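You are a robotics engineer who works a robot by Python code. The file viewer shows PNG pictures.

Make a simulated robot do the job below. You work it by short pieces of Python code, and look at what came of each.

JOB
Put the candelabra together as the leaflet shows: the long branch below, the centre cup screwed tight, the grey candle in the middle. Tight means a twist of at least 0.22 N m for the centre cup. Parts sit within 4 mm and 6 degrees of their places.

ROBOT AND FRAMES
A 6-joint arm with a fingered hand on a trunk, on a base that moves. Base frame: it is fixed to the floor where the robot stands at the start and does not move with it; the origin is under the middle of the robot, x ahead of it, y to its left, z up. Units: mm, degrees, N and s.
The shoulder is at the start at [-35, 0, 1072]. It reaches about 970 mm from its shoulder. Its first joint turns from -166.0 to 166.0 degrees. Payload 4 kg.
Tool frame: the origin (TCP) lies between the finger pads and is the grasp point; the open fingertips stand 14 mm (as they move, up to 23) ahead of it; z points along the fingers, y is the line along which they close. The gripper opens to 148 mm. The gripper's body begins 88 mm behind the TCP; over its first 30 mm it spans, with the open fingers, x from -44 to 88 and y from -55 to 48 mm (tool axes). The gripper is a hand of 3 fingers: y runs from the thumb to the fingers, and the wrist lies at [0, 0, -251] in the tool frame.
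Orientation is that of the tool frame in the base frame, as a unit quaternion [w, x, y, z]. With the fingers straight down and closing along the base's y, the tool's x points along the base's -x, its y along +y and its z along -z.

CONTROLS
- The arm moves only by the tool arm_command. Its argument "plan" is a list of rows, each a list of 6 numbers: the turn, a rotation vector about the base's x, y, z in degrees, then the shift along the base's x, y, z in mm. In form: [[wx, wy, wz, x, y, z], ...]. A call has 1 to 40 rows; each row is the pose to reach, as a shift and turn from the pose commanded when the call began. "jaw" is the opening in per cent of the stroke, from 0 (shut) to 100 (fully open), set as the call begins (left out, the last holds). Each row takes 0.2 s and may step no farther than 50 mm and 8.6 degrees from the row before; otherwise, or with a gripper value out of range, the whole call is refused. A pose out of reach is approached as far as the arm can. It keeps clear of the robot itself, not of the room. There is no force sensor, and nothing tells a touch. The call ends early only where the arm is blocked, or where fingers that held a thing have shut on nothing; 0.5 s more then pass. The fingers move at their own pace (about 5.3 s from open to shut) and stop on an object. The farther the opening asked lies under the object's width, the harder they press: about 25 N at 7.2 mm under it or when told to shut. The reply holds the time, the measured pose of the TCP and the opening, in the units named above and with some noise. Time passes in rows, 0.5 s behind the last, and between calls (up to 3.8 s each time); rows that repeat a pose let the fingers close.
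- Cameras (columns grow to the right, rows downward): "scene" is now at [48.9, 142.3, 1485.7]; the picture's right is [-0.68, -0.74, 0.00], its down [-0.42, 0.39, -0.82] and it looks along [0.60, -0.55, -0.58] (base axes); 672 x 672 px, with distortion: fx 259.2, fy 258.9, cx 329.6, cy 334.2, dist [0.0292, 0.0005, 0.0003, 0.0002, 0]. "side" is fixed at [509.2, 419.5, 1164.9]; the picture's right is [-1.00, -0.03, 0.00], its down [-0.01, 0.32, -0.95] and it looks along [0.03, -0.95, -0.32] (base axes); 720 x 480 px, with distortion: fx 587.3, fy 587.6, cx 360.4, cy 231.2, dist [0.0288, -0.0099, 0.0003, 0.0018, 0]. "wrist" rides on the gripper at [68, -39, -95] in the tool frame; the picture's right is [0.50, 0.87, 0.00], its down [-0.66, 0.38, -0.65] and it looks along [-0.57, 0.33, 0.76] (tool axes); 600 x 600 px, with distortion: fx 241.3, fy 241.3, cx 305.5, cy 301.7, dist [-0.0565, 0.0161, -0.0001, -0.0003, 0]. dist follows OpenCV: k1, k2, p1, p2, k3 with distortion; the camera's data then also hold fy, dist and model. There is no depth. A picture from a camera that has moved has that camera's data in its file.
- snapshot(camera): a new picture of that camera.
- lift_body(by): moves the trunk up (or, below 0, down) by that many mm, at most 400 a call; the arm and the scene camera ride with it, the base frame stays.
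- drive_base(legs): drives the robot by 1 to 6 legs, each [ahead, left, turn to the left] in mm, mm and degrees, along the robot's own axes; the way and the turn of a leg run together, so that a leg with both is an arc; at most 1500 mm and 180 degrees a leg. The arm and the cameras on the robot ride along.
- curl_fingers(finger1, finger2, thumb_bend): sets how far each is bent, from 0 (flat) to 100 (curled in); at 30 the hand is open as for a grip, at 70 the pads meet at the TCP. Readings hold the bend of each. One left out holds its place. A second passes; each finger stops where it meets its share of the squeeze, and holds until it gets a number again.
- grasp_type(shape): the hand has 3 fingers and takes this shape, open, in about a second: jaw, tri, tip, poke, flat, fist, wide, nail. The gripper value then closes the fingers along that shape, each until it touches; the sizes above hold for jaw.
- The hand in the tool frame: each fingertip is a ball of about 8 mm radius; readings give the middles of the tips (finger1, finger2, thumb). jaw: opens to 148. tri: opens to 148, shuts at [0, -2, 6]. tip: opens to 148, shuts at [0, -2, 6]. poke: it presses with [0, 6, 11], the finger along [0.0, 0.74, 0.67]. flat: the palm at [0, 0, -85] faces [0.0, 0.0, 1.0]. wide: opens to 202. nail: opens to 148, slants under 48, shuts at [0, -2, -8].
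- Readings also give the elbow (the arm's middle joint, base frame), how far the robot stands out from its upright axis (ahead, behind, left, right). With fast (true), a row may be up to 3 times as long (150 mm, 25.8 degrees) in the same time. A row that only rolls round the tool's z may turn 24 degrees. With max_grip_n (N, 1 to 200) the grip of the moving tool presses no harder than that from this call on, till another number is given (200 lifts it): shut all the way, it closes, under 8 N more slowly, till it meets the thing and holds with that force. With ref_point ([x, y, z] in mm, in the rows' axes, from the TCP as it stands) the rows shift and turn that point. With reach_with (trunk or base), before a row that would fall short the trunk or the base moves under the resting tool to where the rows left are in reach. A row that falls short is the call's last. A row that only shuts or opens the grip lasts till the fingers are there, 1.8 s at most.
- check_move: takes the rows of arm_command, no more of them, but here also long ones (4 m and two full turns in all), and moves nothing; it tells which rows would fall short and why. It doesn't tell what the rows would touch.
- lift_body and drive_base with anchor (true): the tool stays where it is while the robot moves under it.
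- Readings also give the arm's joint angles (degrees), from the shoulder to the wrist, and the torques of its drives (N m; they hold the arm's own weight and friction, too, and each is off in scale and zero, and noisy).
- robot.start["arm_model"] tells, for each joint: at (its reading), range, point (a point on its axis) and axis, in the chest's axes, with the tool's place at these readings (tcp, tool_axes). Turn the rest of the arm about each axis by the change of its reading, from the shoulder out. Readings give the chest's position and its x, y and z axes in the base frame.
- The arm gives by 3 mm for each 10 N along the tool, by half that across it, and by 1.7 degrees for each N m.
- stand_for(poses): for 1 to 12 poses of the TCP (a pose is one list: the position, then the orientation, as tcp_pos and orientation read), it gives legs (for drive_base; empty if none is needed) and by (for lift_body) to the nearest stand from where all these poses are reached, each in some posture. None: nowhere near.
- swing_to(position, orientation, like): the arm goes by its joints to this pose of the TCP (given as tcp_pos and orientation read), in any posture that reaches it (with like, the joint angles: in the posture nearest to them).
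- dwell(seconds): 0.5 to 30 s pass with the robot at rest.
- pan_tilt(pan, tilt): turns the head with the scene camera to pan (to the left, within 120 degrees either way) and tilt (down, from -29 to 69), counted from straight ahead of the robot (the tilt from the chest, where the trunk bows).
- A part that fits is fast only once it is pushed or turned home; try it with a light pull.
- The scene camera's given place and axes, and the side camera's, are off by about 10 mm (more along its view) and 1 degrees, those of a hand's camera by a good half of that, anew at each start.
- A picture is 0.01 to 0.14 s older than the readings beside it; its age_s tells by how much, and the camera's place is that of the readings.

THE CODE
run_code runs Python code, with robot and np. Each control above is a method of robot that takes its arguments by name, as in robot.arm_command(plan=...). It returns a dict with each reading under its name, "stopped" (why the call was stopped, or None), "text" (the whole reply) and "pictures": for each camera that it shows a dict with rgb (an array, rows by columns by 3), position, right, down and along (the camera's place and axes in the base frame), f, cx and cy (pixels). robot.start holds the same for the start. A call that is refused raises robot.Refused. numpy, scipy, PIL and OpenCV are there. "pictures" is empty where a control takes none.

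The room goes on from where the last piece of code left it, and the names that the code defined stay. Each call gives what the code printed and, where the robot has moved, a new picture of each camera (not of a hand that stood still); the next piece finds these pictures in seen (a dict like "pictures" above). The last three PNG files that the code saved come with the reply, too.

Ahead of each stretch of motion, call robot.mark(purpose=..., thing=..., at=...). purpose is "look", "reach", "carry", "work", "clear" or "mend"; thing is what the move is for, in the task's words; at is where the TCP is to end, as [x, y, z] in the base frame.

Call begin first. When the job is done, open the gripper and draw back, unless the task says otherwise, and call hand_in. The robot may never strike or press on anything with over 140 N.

Request:
begin()

```text
The code runs in /workdir/runs/start0.
time_s: 0.0
tcp_pos: [138.5, -394.4, 1026.6]
orientation: [-0.001, 0.001, 1.0, 0.0]
grip_width: 147.9
shape: jaw
bend: [30.0, 30.0, 30.0]
fingertips: [[71.1, 40.8, 6.4], [-70.8, 40.8, 5.3], [0.2, -81.2, 6.6]]
joint angles: [70.9, 9.0, 0.0, 109.6, 10.8, 58.6, -166.3]
joint torques: [1.78, -12.34, -0.1, -6.28, -0.03, -0.07, 0.02]
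elbow: [59.0, -94.6, 1426.0]
trunk travel left (down, up): [-225.0, 92.0]
robot x, y, heading: [-0.0, -1.6, 0.0]
stands out: [260.0, 302.0, 365.0, 486.0]
chest position: [-64.4, -0.9, 1077.3]
chest axes: [[0.9857, 0.0, -0.1687], [0.0, 1.0, 0.0], [0.1687, 0.0, 0.9857]]
head pan, tilt: [-42.5, 35.2]
at 0 s; pictures: scene, wrist, side
```

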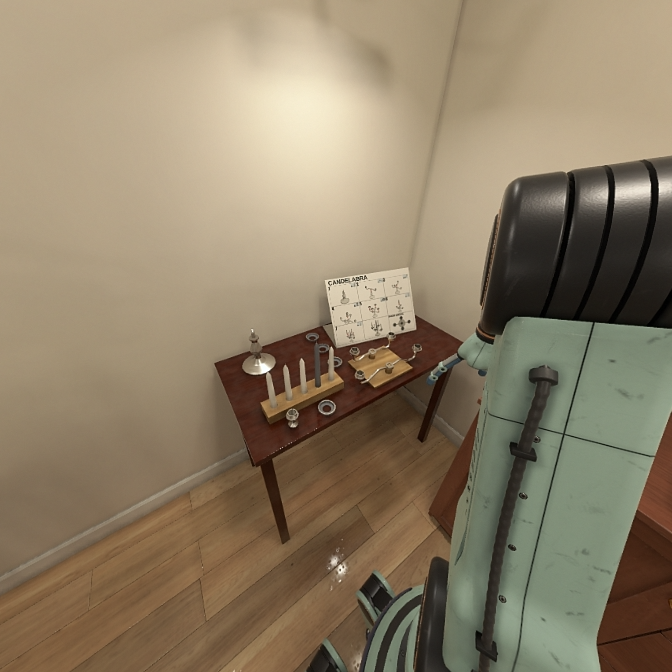

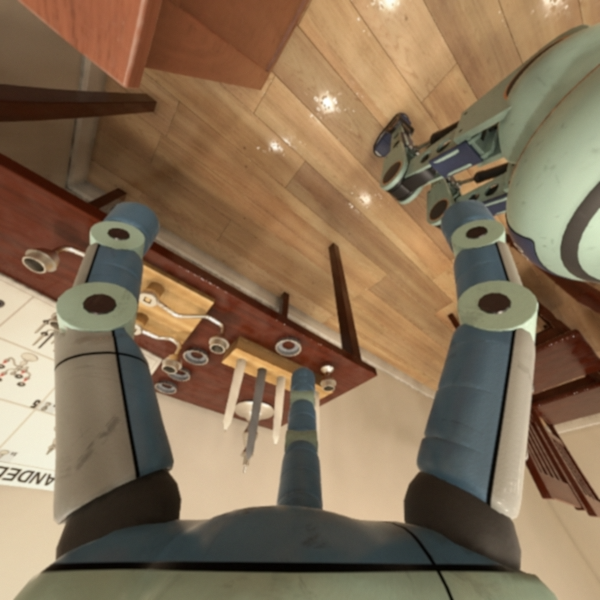

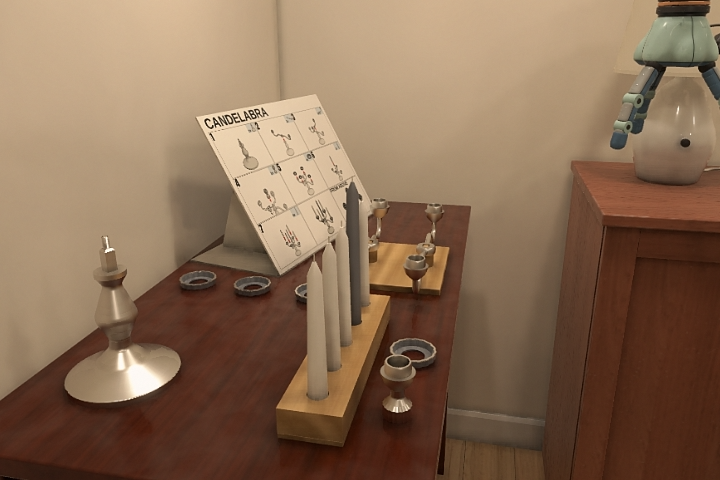

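```python
import numpy as np, cv2, json
from PIL import Image
S=robot.start
print({k:v for k,v in S.items() if k not in('pictures','text')})
for k,p in S['pictures'].items():
    print(k,{a:b for a,b in p.items() if a!='rgb'})
def crop(p,x0,y0,x1,y1,s,name):
    im=Image.fromarray(np.asarray(p['rgb'] if isinstance(p,dict) else p).astype(np.uint8)).crop((x0,y0,x1,y1)).resize((int((x1-x0)*s),int((y1-y0)*s)),Image.BICUBIC); im.save(name)
crop(S['pictures']['scene'],200,250,470,470,4.5,'a.png')
crop(S['pictures']['side'],180,80,400,290,5,'b.png')
crop(S['pictures']['scene'],315,260,425,355,10,'c.png')
```

```text
{'stopped': None, 'time_s': 0.0, 'tcp_pos': [138.5, -394.4, 1026.6], 'orientation': [-0.001, 0.001, 1.0, 0.0], 'grip_width': 147.9, 'shape': 'jaw', 'bend': [30.0, 30.0, 30.0], 'fingertips': [[71.1, 40.8, 6.4], [-70.8, 40.8, 5.3], [0.2, -81.2, 6.6]], 'joint angles': [70.9, 9.0, 0.0, 109.6, 10.8, 58.6, -166.3], 'joint torques': [1.78, -12.34, -0.1, -6.28, -0.03, -0.07, 0.02], 'elbow': [59.0, -94.6, 1426.0], 'trunk travel left (down, up)': [-225.0, 92.0], 'robot x, y, heading': [-0.0, -1.6, 0.0], 'stands out': [260.0, 302.0, 365.0, 486.0], 'chest position': [-64.4, -0.9, 1077.3], 'chest axes': [[0.9857, 0.0, -0.1687], [0.0, 1.0, 0.0], [0.1687, 0.0, 0.9857]], 'head pan, tilt': [-42.5, 35.2], 'arm_model': {'at': [70.92, 9.01, 0.0, 109.63, 10.78, 58.61, -166.33], 'range': [[-164.0, 164.0], [-84.0, 118.0], [0.0, 0.0], [2.0, 147.0], [-164.0, 164.0], [-115.0, 115.0], [-172.0, 172.0]], 'point': [[30.0, 0.0, -167.5], [30.0, 0.0, 0.0], [35.8, -16.6, 110.9], [61.4, -90.9, 363.8], [99.1, -199.8, 344.2], [166.6, -394.8, 231.6], [178.4, -394.8, 162.6]], 'axis': [[0.0, 0.0, -1.0], [0.945, 0.327, 0.0], [0.0, 0.0, 0.0], [0.945, 0.327, 0.0], [0.287, -0.8295, -0.4792], [0.9577, 0.2365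, 0.1641], [0.1689, 0.0, -0.9856]], 'slides': [False, False, False, False, False, False, False], 'tcp': [208.9, -394.8, -15.5], 'tool_axes': [[-0.9856, -0.0002, -0.1689], [-0.0002, 1.0, 0.0], [0.1689, 0.0, -0.9856]]}}
scene {'position': array([  48.9,  142.3, 1485.7]), 'right': array([-0.6754, -0.7375,  0.    ]), 'down': array([-0.4249,  0.3891, -0.8173]), 'along': array([ 0.6028, -0.552 , -0.5762]), 'f': 259.2, 'cx': 329.6, 'cy': 334.2, 'fy': 258.9, 'dist': array([0.0292, 0.0005, 0.0003, 0.0002, 0.    ]), 'model': 'radial', 'age_s': 0.032}
wrist {'position': array([  72.6, -434. , 1120.5]), 'right': array([-4.995e-01,  8.662e-01, -6.000e-04]), 'down': array([0.6567, 0.3791, 0.6519]), 'along': array([ 0.565 ,  0.3253, -0.7582]), 'f': 241.3, 'cx': 305.5, 'cy': 301.7, 'fy': 241.3, 'dist': array([-0.0565,  0.0161, -0.0001, -0.0003,  0.    ]), 'model': 'radial', 'age_s': 0.037}
side {'position': array([ 509.2,  419.5, 1164.9]), 'right': array([-0.9995, -0.0327,  0.    ]), 'down': array([-0.0103,  0.3163, -0.9486]), 'along': array([ 0.031 , -0.9481, -0.3165]), 'f': 587.3, 'cx': 360.4, 'cy': 231.2, 'fy': 587.6, 'dist': array([ 0.0288, -0.0099,  0.0003,  0.0018,  0.    ]), 'model': 'radial', 'age_s': 0.095}
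at 0 s; pictures: a.png, b.png, c.png
```

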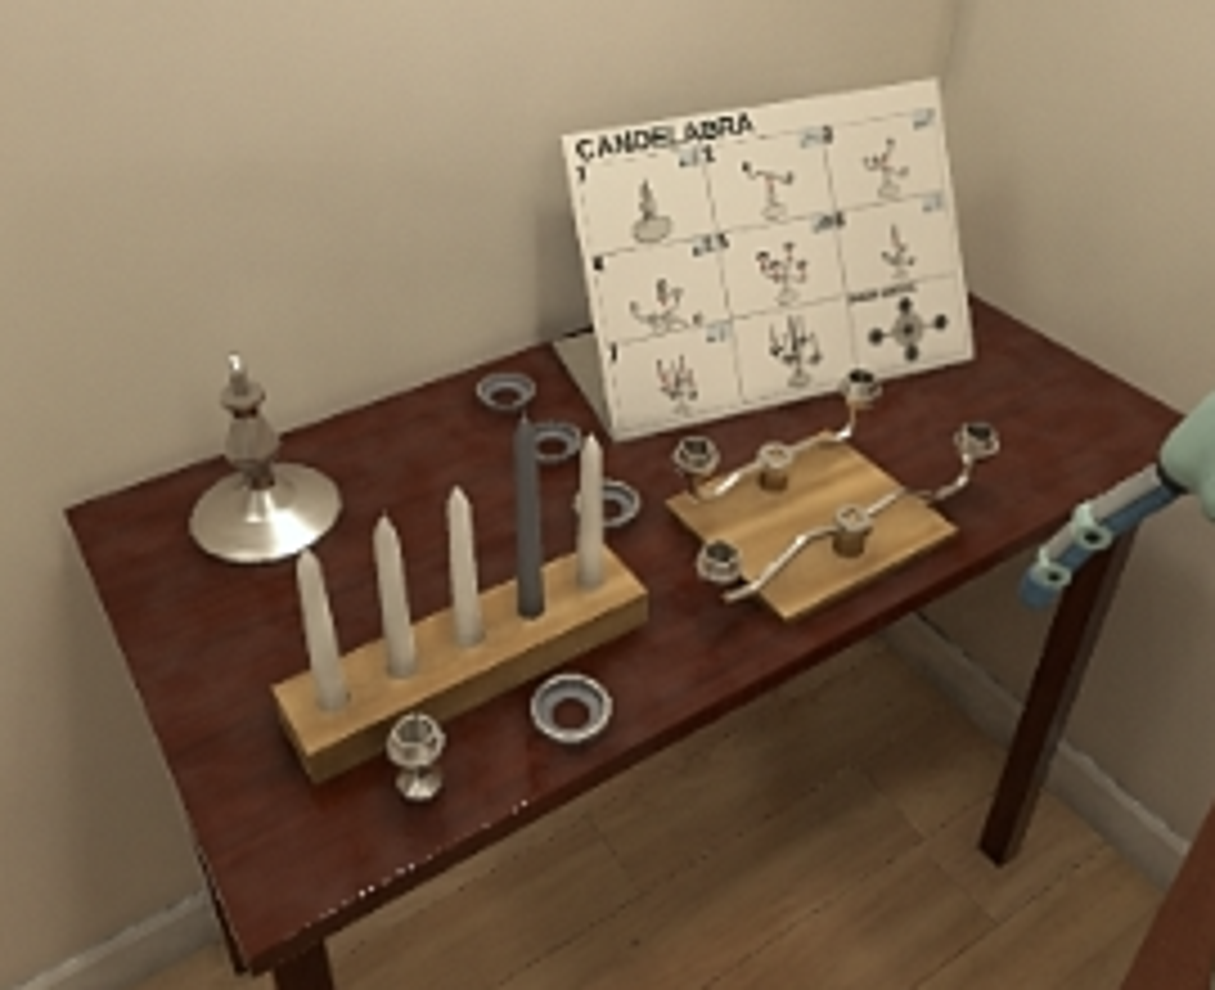

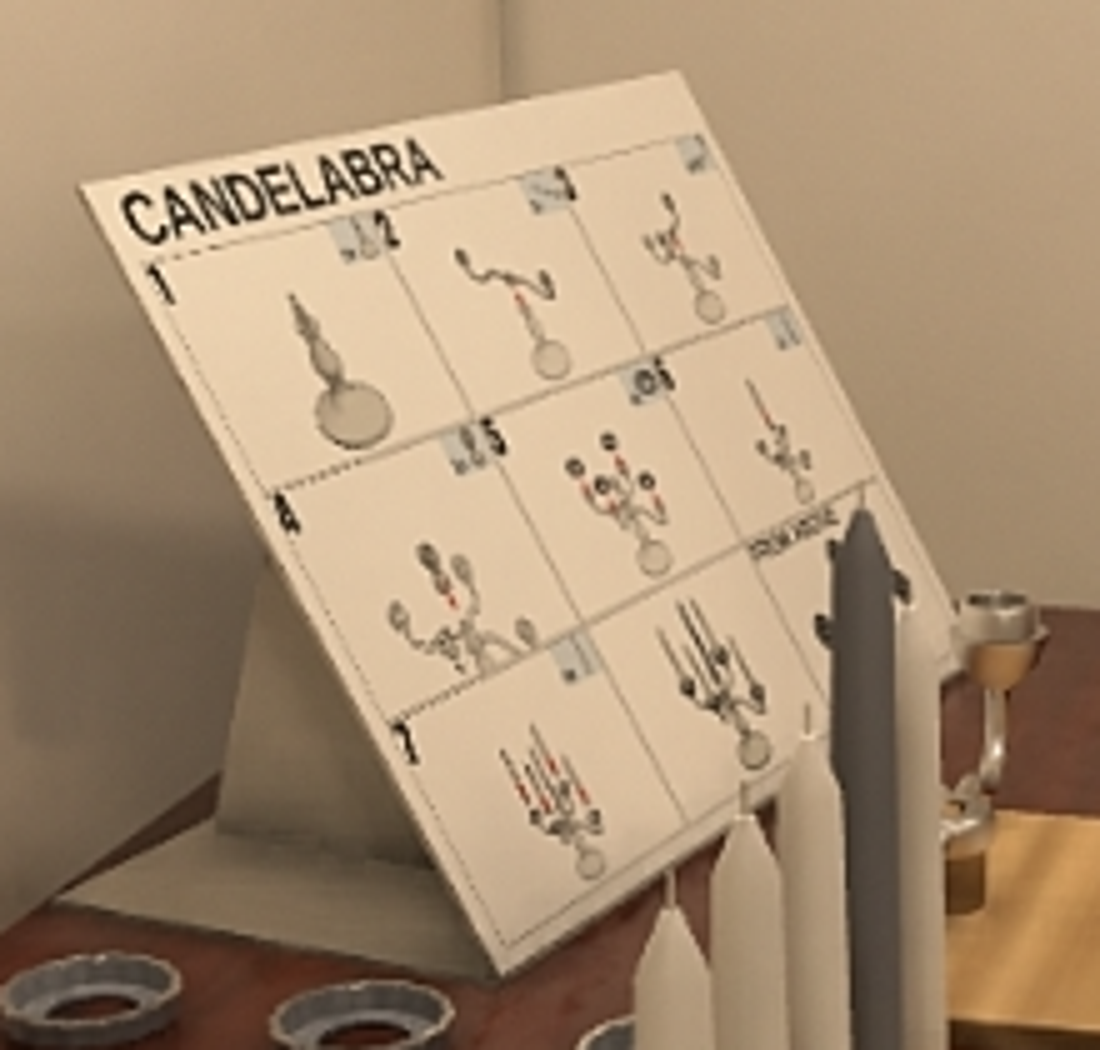

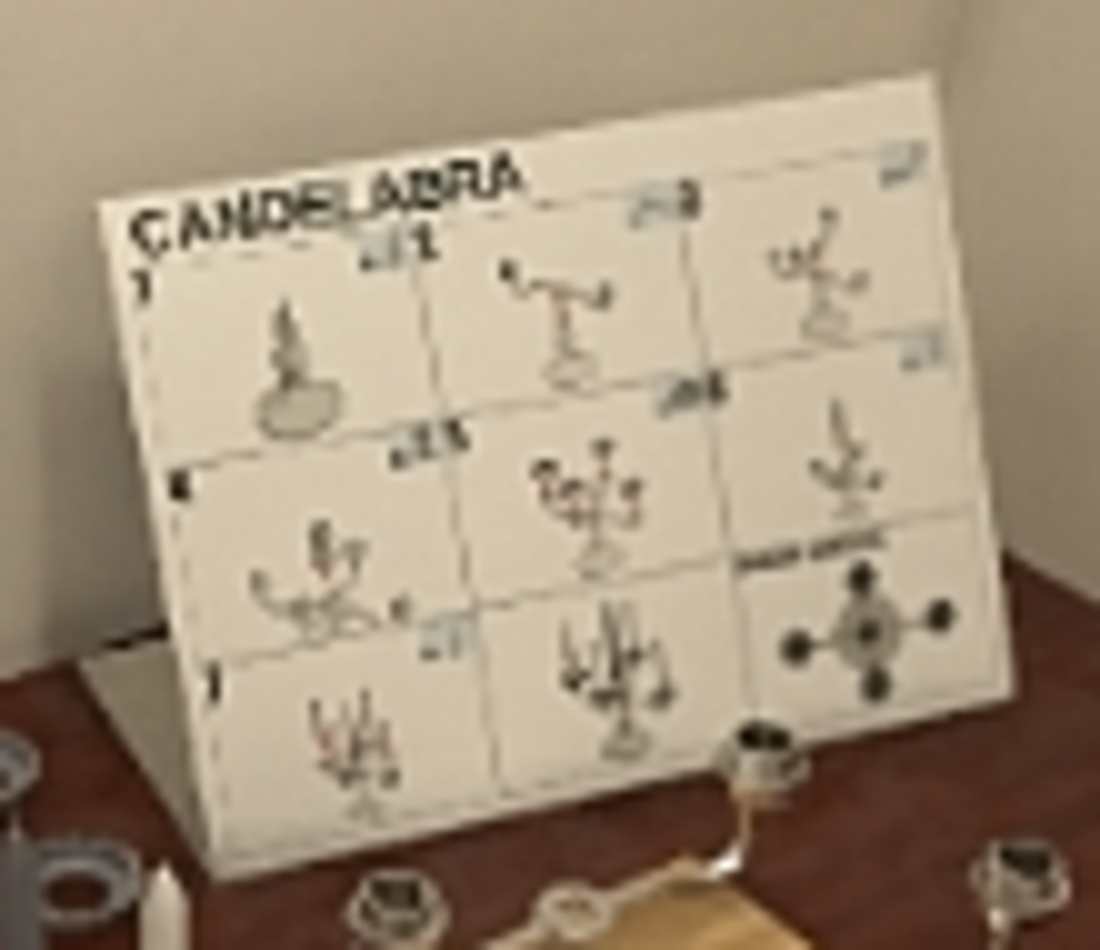

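```python
def snap(cam,n=1):
    ps=[robot.snapshot(camera=cam) for _ in range(n)]
    p=dict(ps[-1]['pictures'][cam])
    p['rgb']=np.mean([np.asarray(q['pictures'][cam]['rgb'],float) for q in ps],0)
    for k in ('position','right','down','along'):
        p[k]=np.mean([q['pictures'][cam][k] for q in ps],0)
    p['R']=ps[-1]
    p['tcp']=np.mean([q['tcp_pos'] for q in ps],0) if 'tcp_pos' in ps[-1] else None
    return p
sd0=snap('side',4); sc0=snap('scene',4); wr0=snap('wrist',4)
print(sd0['R']['text'])
crop(sd0,50,220,230,420,5.5,'a.png')
crop(sd0,350,185,470,305,9,'b.png')
crop(sd0,340,320,460,440,9,'c.png')
```

```text
taken
at 0 s; pictures: a.png, b.png, c.png
```

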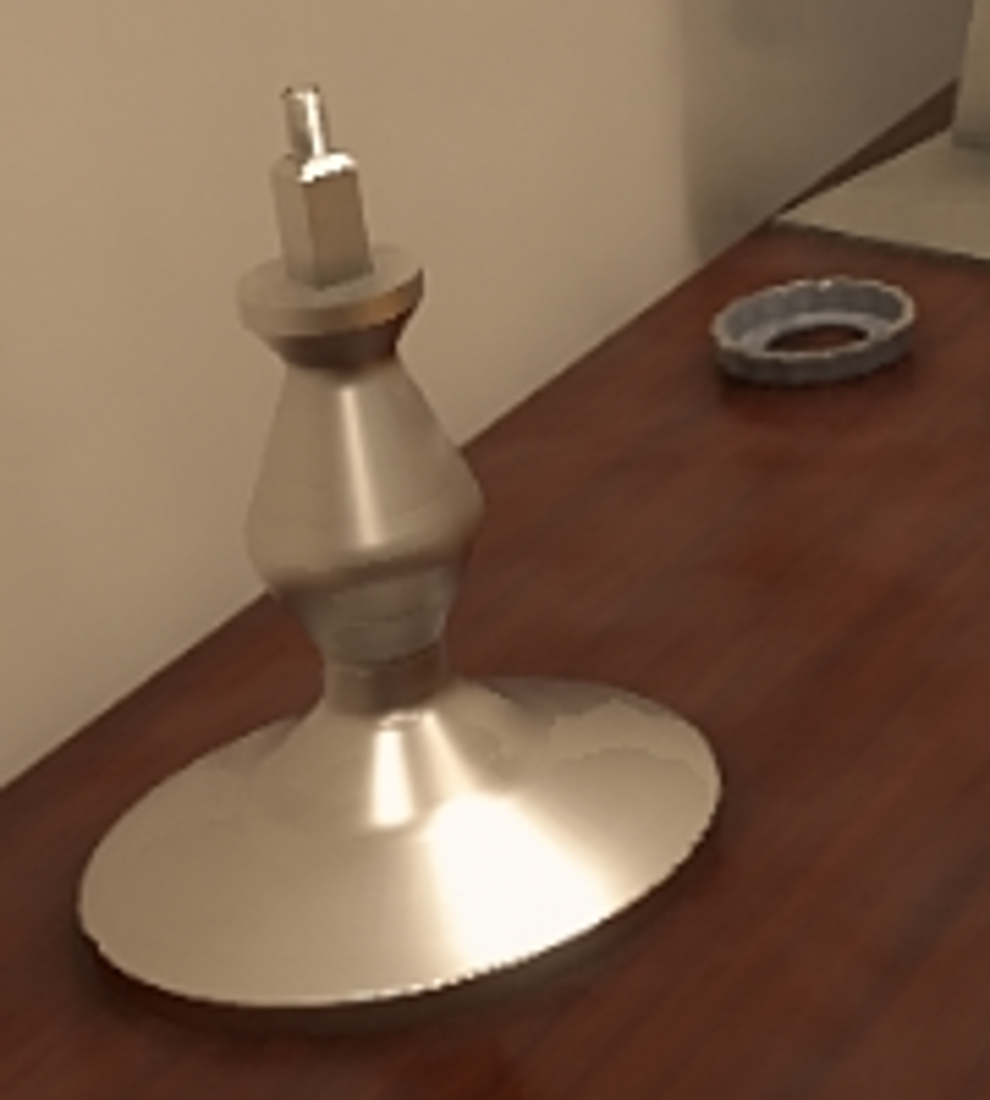

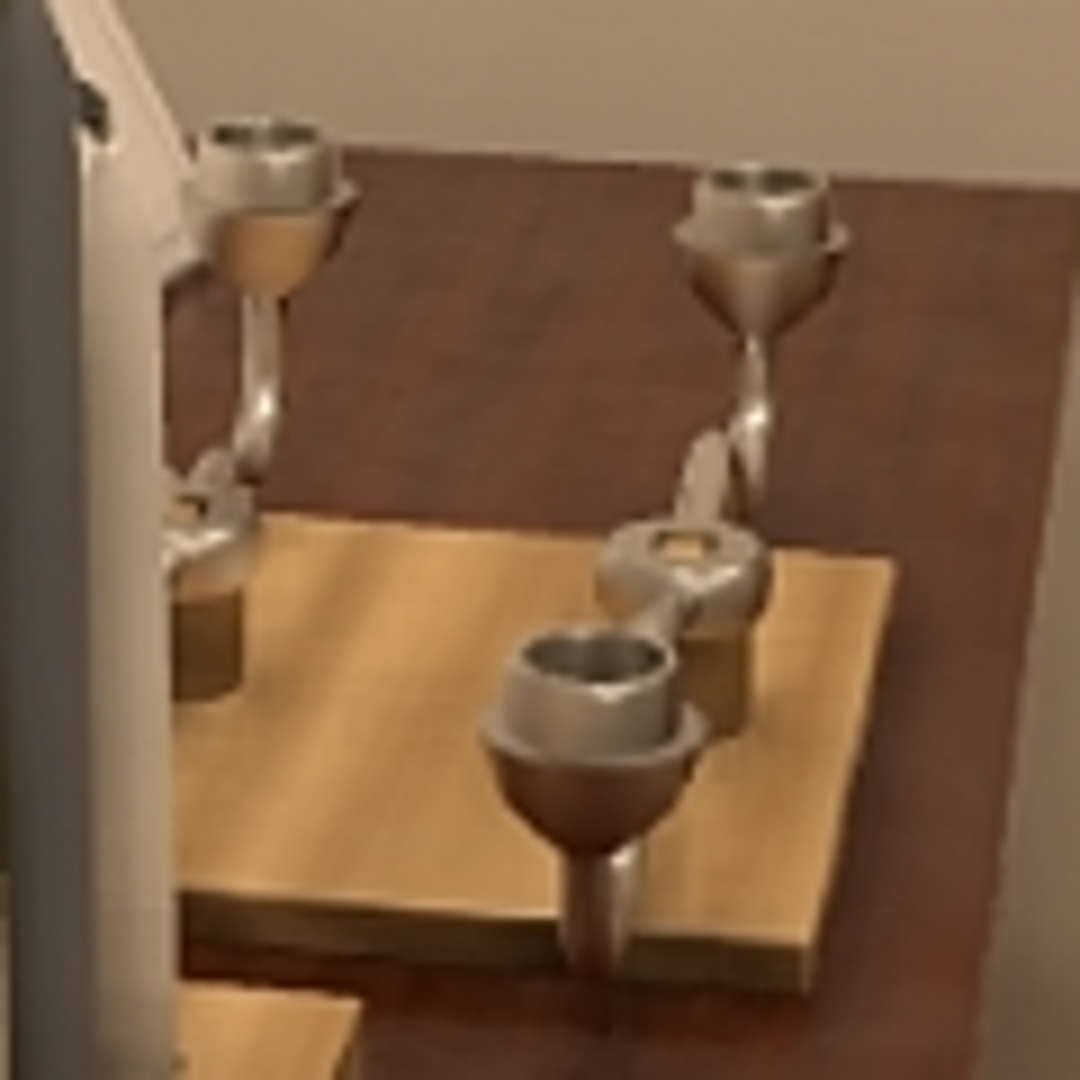

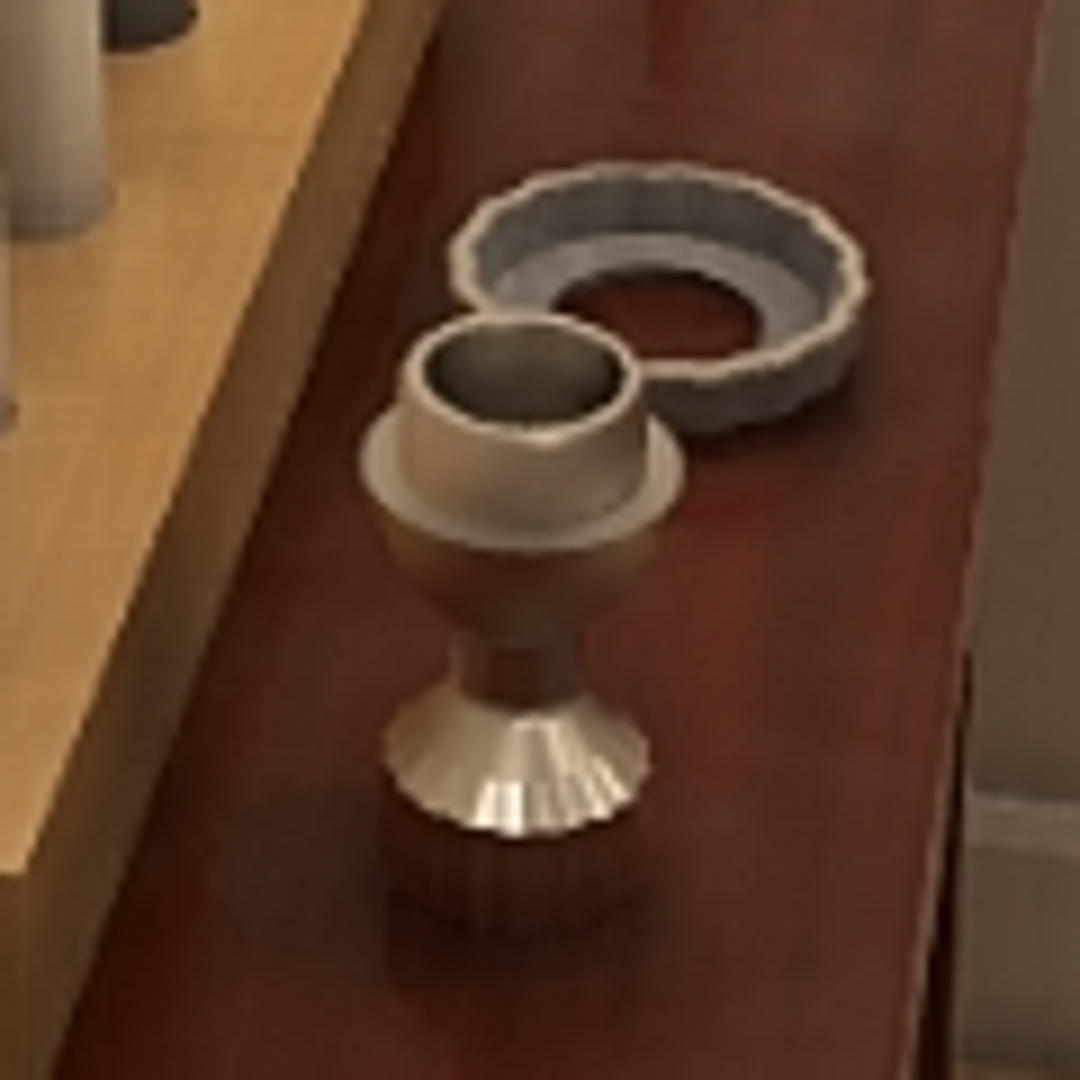

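```python
from scipy.spatial.transform import Rotation as Rot
from scipy.optimize import least_squares
def Kd(p): return np.array([[p['f'],0,p['cx']],[0,p['fy'],p['cy']],[0,0,1.]]),np.array(p['dist'],float)
def Rc(p):
    M=np.array([p['right'],p['down'],p['along']],float).T
    u,s,vt=np.linalg.svd(M); return u@vt
def ray(p,uv):
    K,d=Kd(p)
    xy=cv2.undistortPointsIter(np.array([[uv]],float),K,d,None,None,(3,100,1e-9))[0,0]
    v=Rc(p)@np.array([xy[0],xy[1],1]); return np.array(p['position'],float),v/np.linalg.norm(v)
def proj(p,X):
    K,d=Kd(p); X=np.atleast_2d(np.array(X,float))
    Y=(X-p['position'])@Rc(p)
    r=cv2.projectPoints(Y.reshape(-1,1,3),np.zeros(3),np.zeros(3),K,d)[0].reshape(-1,2)
    return r
def tri(*obs):
    A=np.zeros((3,3));b=np.zeros(3);rs=[]
    for p,uv in obs:
        o,v=ray(p,uv);M=np.eye(3)-np.outer(v,v);A+=M;b+=M@o;rs.append((o,M))
    X=np.linalg.solve(A,b)
    return X.round(1),[round(float(np.linalg.norm(M@(X-o))),1) for o,M in rs]
def onz(p,uv,z):
    o,v=ray(p,uv); return o+v*(z-o[2])/v[2]
def c2(x0,y0,s): return lambda x,y:(x0+(x+.5)/s-.5,y0+(y+.5)/s-.5)
A=c2(200,250,4.5); B=c2(50,220,5.5); C=c2(350,185,9); D=c2(340,320,9); E=c2(180,80,5)
pts={'pin top':(A(235,354),B(300,90)),
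'collar':(A(242,393),B(330,277)),
'ring1':(A(506,388),B(814,317)),
'ring4':(A(571,703),D(660,272)),
'cup top':(A(416,733),D(525,372)),
'long near':(A(718,553),C(596,655)),
'long far':(A(979,433),C(760,180)),
'long hub':(A(852,515),C(686,545)),
'short far':(A(861,377),C(265,133)),
'short hub':(A(775,455),C(178,505)),
'leaf TL':(A(562,136),E(80,185)),
'leaf TR':(A(937,78),E(680,70)),
'leaf BL':(A(613,440),E(503,975)),
'board nr':(A(787,614),C(810,943)),
'board fr':(A(958,526),C(893,560)),
'grey top':(A(526,420),E(860,508)),
'c1 top':(A(307,550),E(672,905)),
'c2 top':(A(384,515),E(746,815)),
'c3 top':(A(457,487),E(808,737)),
}
for k,(a,b) in pts.items(): print(k,tri((sc0,a),(sd0,b)))
crop(wr0,0,230,400,500,3,'a.png')
crop(sd0,240,160,480,460,3.6,'b.png')
```

```text
pin top (array([ 809.2, -176. ,  960.8]), [3.8, 3.8])
collar (array([ 808.4, -174.8,  922.3]), [4.6, 4.6])
ring1 (array([ 801.3, -441.6,  801.4]), [5.3, 5.3])
ring4 (array([ 468.1, -228.6,  797.7]), [4.1, 4.1])
cup top (array([ 489.3, -110.3,  850.1]), [1.6, 1.6])
long near (array([ 457.7, -370. ,  865.2]), [3.1, 3.1])
long far (array([ 407.5, -648.1,  864.8]), [2.5, 2.5])
long hub (array([ 432.8, -510.2,  834.5]), [4.1, 4.1])
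short far (array([ 511.4, -617.5,  883.4]), [3.6, 3.6])
short hub (array([ 526.9, -524. ,  835.8]), [3.2, 3.2])
leaf TL (array([ 808. , -526.8, 1044.3]), [4.9, 4.9])
leaf TR (array([ 654. , -900. , 1046.6]), [5.0, 5.0])
leaf BL (array([ 672.6, -466.8,  796.7]), [4.8, 4.8])
board nr (array([ 417.8, -413.7,  797.5]), [4.4, 4.4])
board fr (array([ 383.3, -600.6,  799.6]), [4.5, 4.5])
grey top (array([ 543.1, -256.7, 1003.2]), [2.3, 2.3])
c1 top (array([571.4, -96.3, 965. ]), [2.5, 2.5])
c2 top (array([ 563. , -150.1,  965.5]), [4.3, 4.3])
c3 top (array([ 553.6, -203.2,  965.2]), [4.2, 4.2])
at 0 s; pictures: a.png, b.png
```

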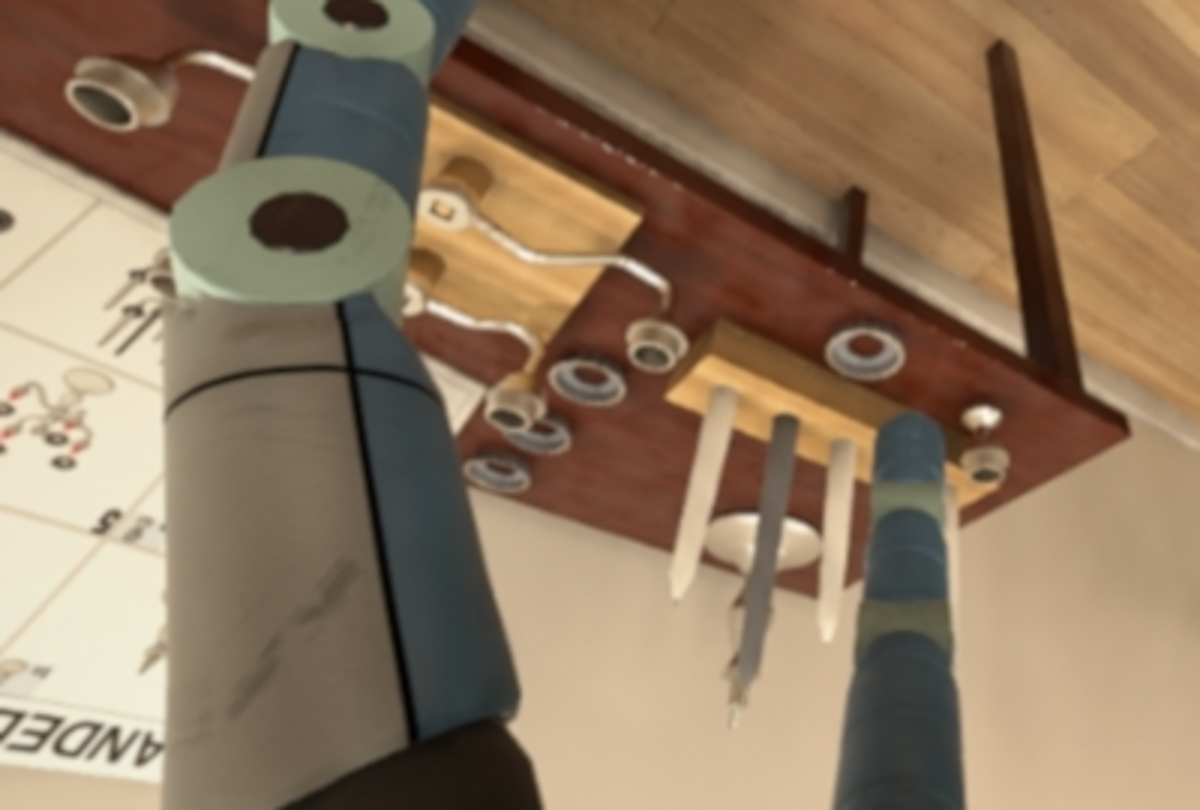

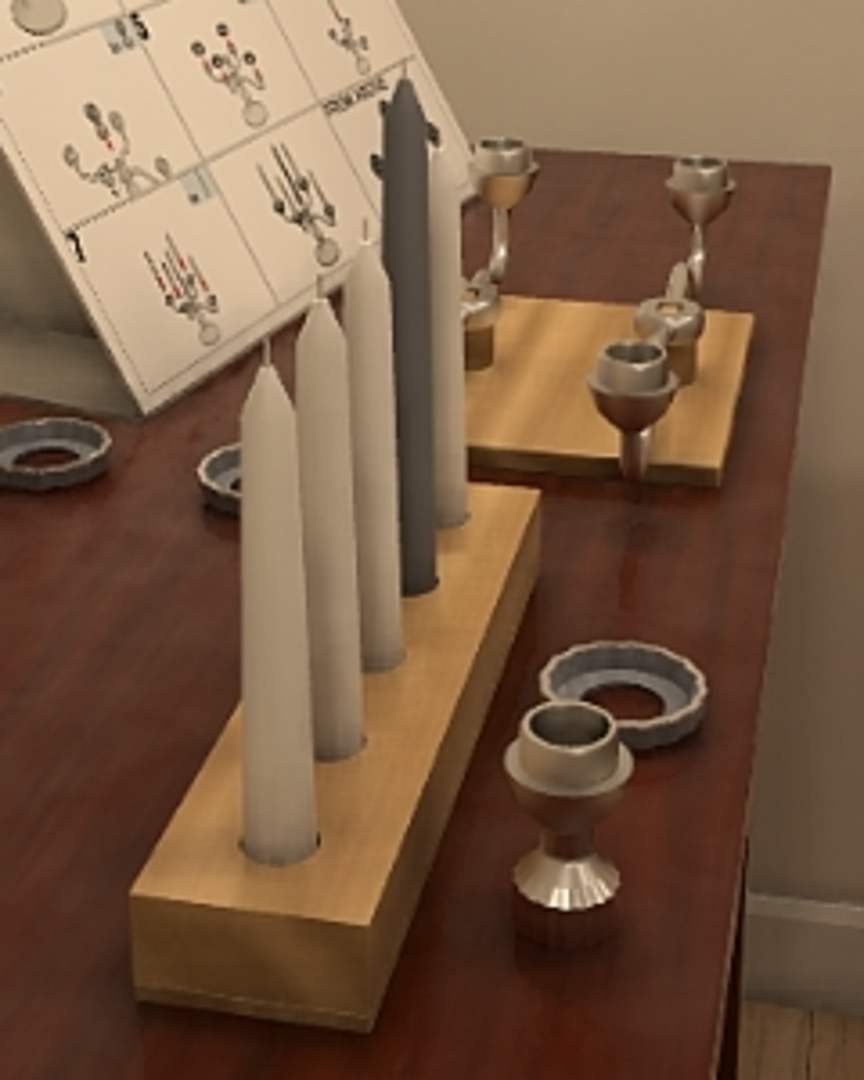

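```python
zt=787
for n,uv in {'BL':A(65,512),'FL':A(252,960),'FR':A(1185,415),'BR':A(975,295)}.items(): print(n,onz(sc0,uv,zt).round())
for uv in [(470,206),(437,479),(0,400),(225,237)]: print('side',onz(sd0,uv,zt).round())
for n,uv in {'legFL':(284,541),'legFR':(421,441),'wall1':(0,592),'wall2':(245,458),'wall3':(400,397),'wall4':(462,447),'cab':(430,513),'cab2':(452,538)}.items(): print(n,onz(sc0,uv,0).round())
for n,uv in {'cab1':(262,88),'cab2':(310,0),'cab3':(145,66),'legFL':(334,245),'legFR':(155,103),'wheel':(395,125)}.items(): print(n,onz(wr0,uv,0).round())
print('cab top',tri((wr0,(133,86)),(sd0,(572,161))))
def rect(p,TL,TR,BL,W=1200,H=900):
    TL,TR,BL=map(np.array,(TL,TR,BL))
    u,v=np.meshgrid(np.linspace(-.03,1.03,W),np.linspace(-.03,1.03,H))
    X=TL+u[...,None]*(TR-TL)+v[...,None]*(BL-TL)
    m=proj(p,X.reshape(-1,3)).reshape(H,W,2).astype(np.float32)
    return np.clip(cv2.remap(np.asarray(p['rgb'],np.float32),m[...,0],m[...,1],cv2.INTER_CUBIC),0,255).astype(np.uint8)
LF=([808,-526.8,1044.3],[654,-900,1046.6],[672.6,-466.8,796.7])
Image.fromarray(rect(sd0,*LF)).save('a.png')
Image.fromarray(rect(wr0,*LF)).save('b.png')
qd=[0,0,1,0]
print(robot.stand_for(poses=[[433,-510,835]+qd,[809,-175,930]+qd,[809,-175,1200]+qd,[801,-441,800]+qd,[900,-190,1150]+qd,[489,-110,840]+qd]))
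```

```text
BL [943. -48. 787.]
FL [466.  34. 787.]
FR [ 335. -926.  787.]
BR [ 602. -976.  787.]
side [ 297. -906.  787.]
side [455. -14. 787.]
side [ 920. -121.  787.]
side [ 812. -668.  787.]
legFL [521.  -4.   0.]
legFR [ 364. -920.    0.]
wall1 [1172.  906.    0.]
wall2 [1005.  -57.    0.]
wall3 [  659. -1120.     0.]
wall4 [  177. -1069.    -0.]
cab [ 125. -605.    0.]
cab2 [   6. -589.    0.]
cab1 [ 118. -587.    0.]
cab2 [-141. -542.    0.]
cab3 [ 261. -959.    0.]
legFL [504. -18.   0.]
legFR [ 349. -914.    0.]
wheel [ -38. -102.    0.]
cab top (array([ 153.5, -542.4,  949.1]), [42.8, 42.8])
{'stopped': None, 'text': 'legs: None\nby: None', 'legs': None, 'by': None, 'pictures': {}}
at 0 s; pictures: scene, wrist, side, a.png, b.png
```

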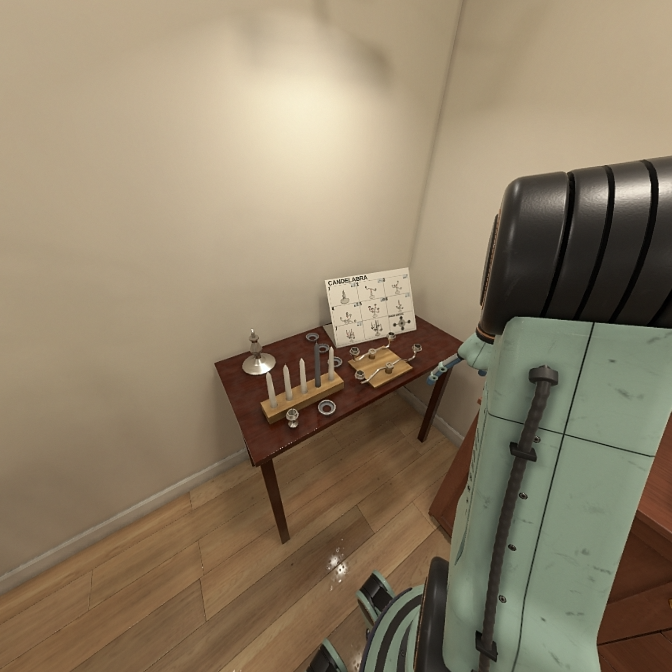

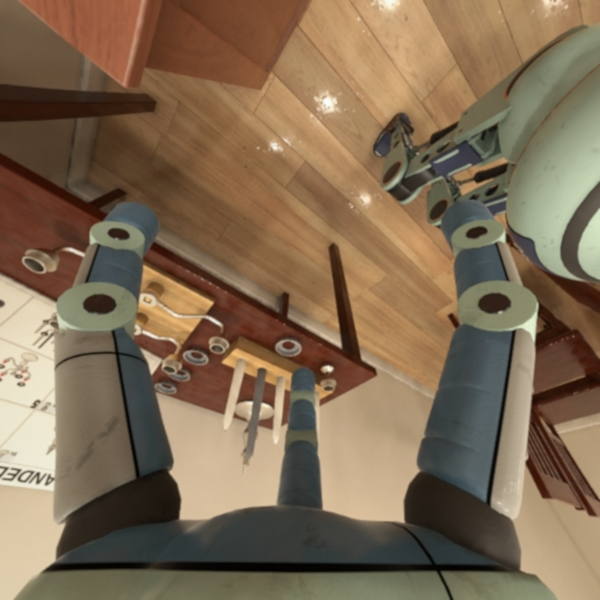

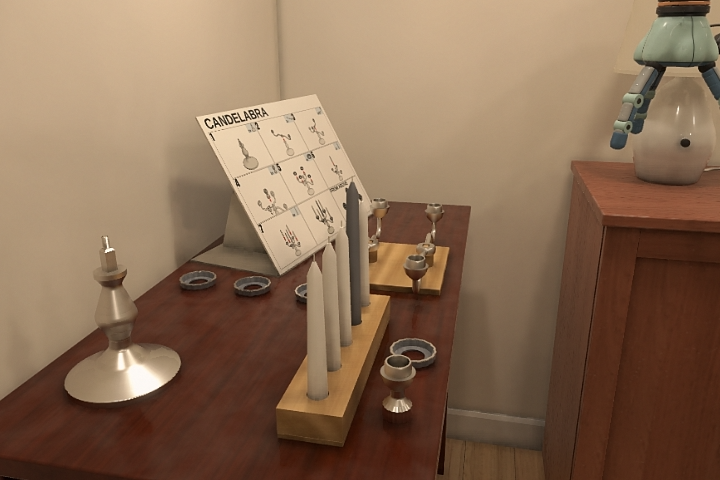

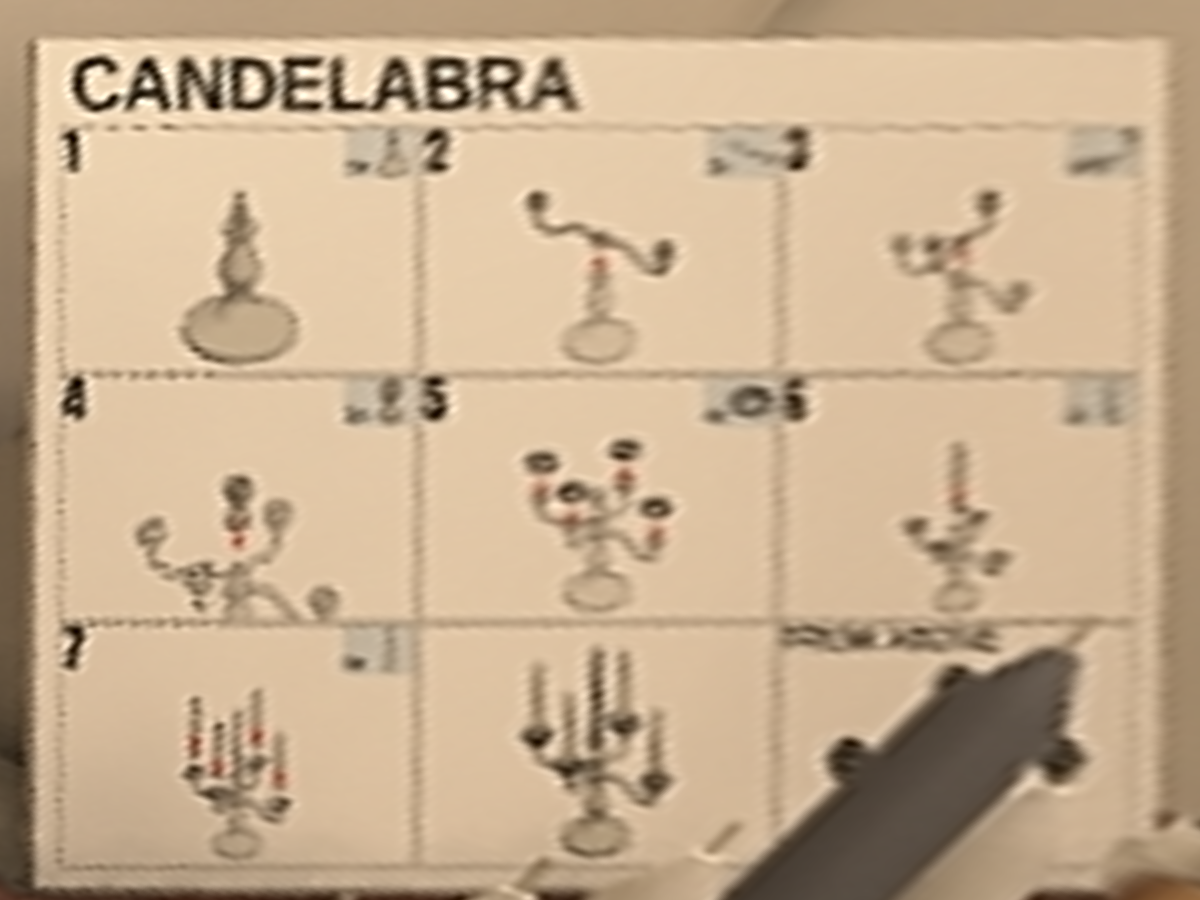

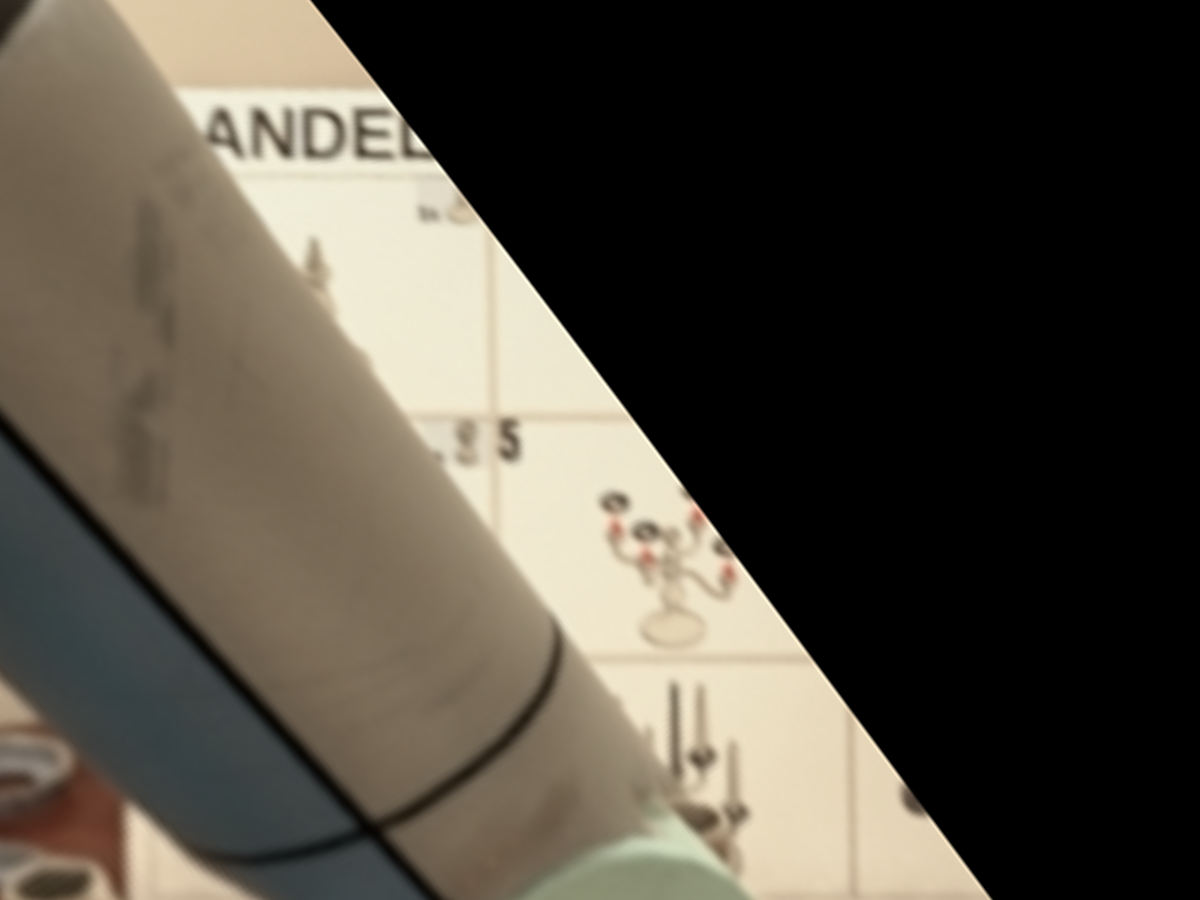

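```python
crop(wr0,350,0,600,330,3.5,'a.png')
crop(sc0,290,520,490,672,5,'b.png')
for P in ([[433,-510,835]],[[809,-175,930]],[[809,-175,1180]],[[900,-190,1130]],[[801,-441,800]],[[809,-175,1180],[433,-510,835]],[[809,-175,1180],[433,-510,835],[801,-441,800],[489,-110,840]]):
    print(P,robot.stand_for(poses=[p+qd for p in P])['text'])
```

```text
[[433, -510, 835]] legs: [[75.0, -75.0, 0.0]]
by: 0.0
[[809, -175, 930]] legs: [[300.0, -300.0, 0.0]]
by: 0.0
[[809, -175, 1180]] legs: [[675.0, 300.0, 0.0]]
by: 0.0
[[900, -190, 1130]] legs: [[750.0, 300.0, 0.0]]
by: 0.0
[[801, -441, 800]] legs: [[300.0, -300.0, 0.0]]
by: 0.0
[[809, -175, 1180], [433, -510, 835]] legs: [[300.0, -300.0, 0.0], [0.0, 0.0, -30.0]]
by: 0.0
[[809, -175, 1180], [433, -510, 835], [801, -441, 800], [489, -110, 840]] legs: [[300.0, -300.0, 0.0], [0.0, 0.0, -30.0]]
by: 0.0
at 0 s; pictures: scene, wrist, side, a.png, b.png
```

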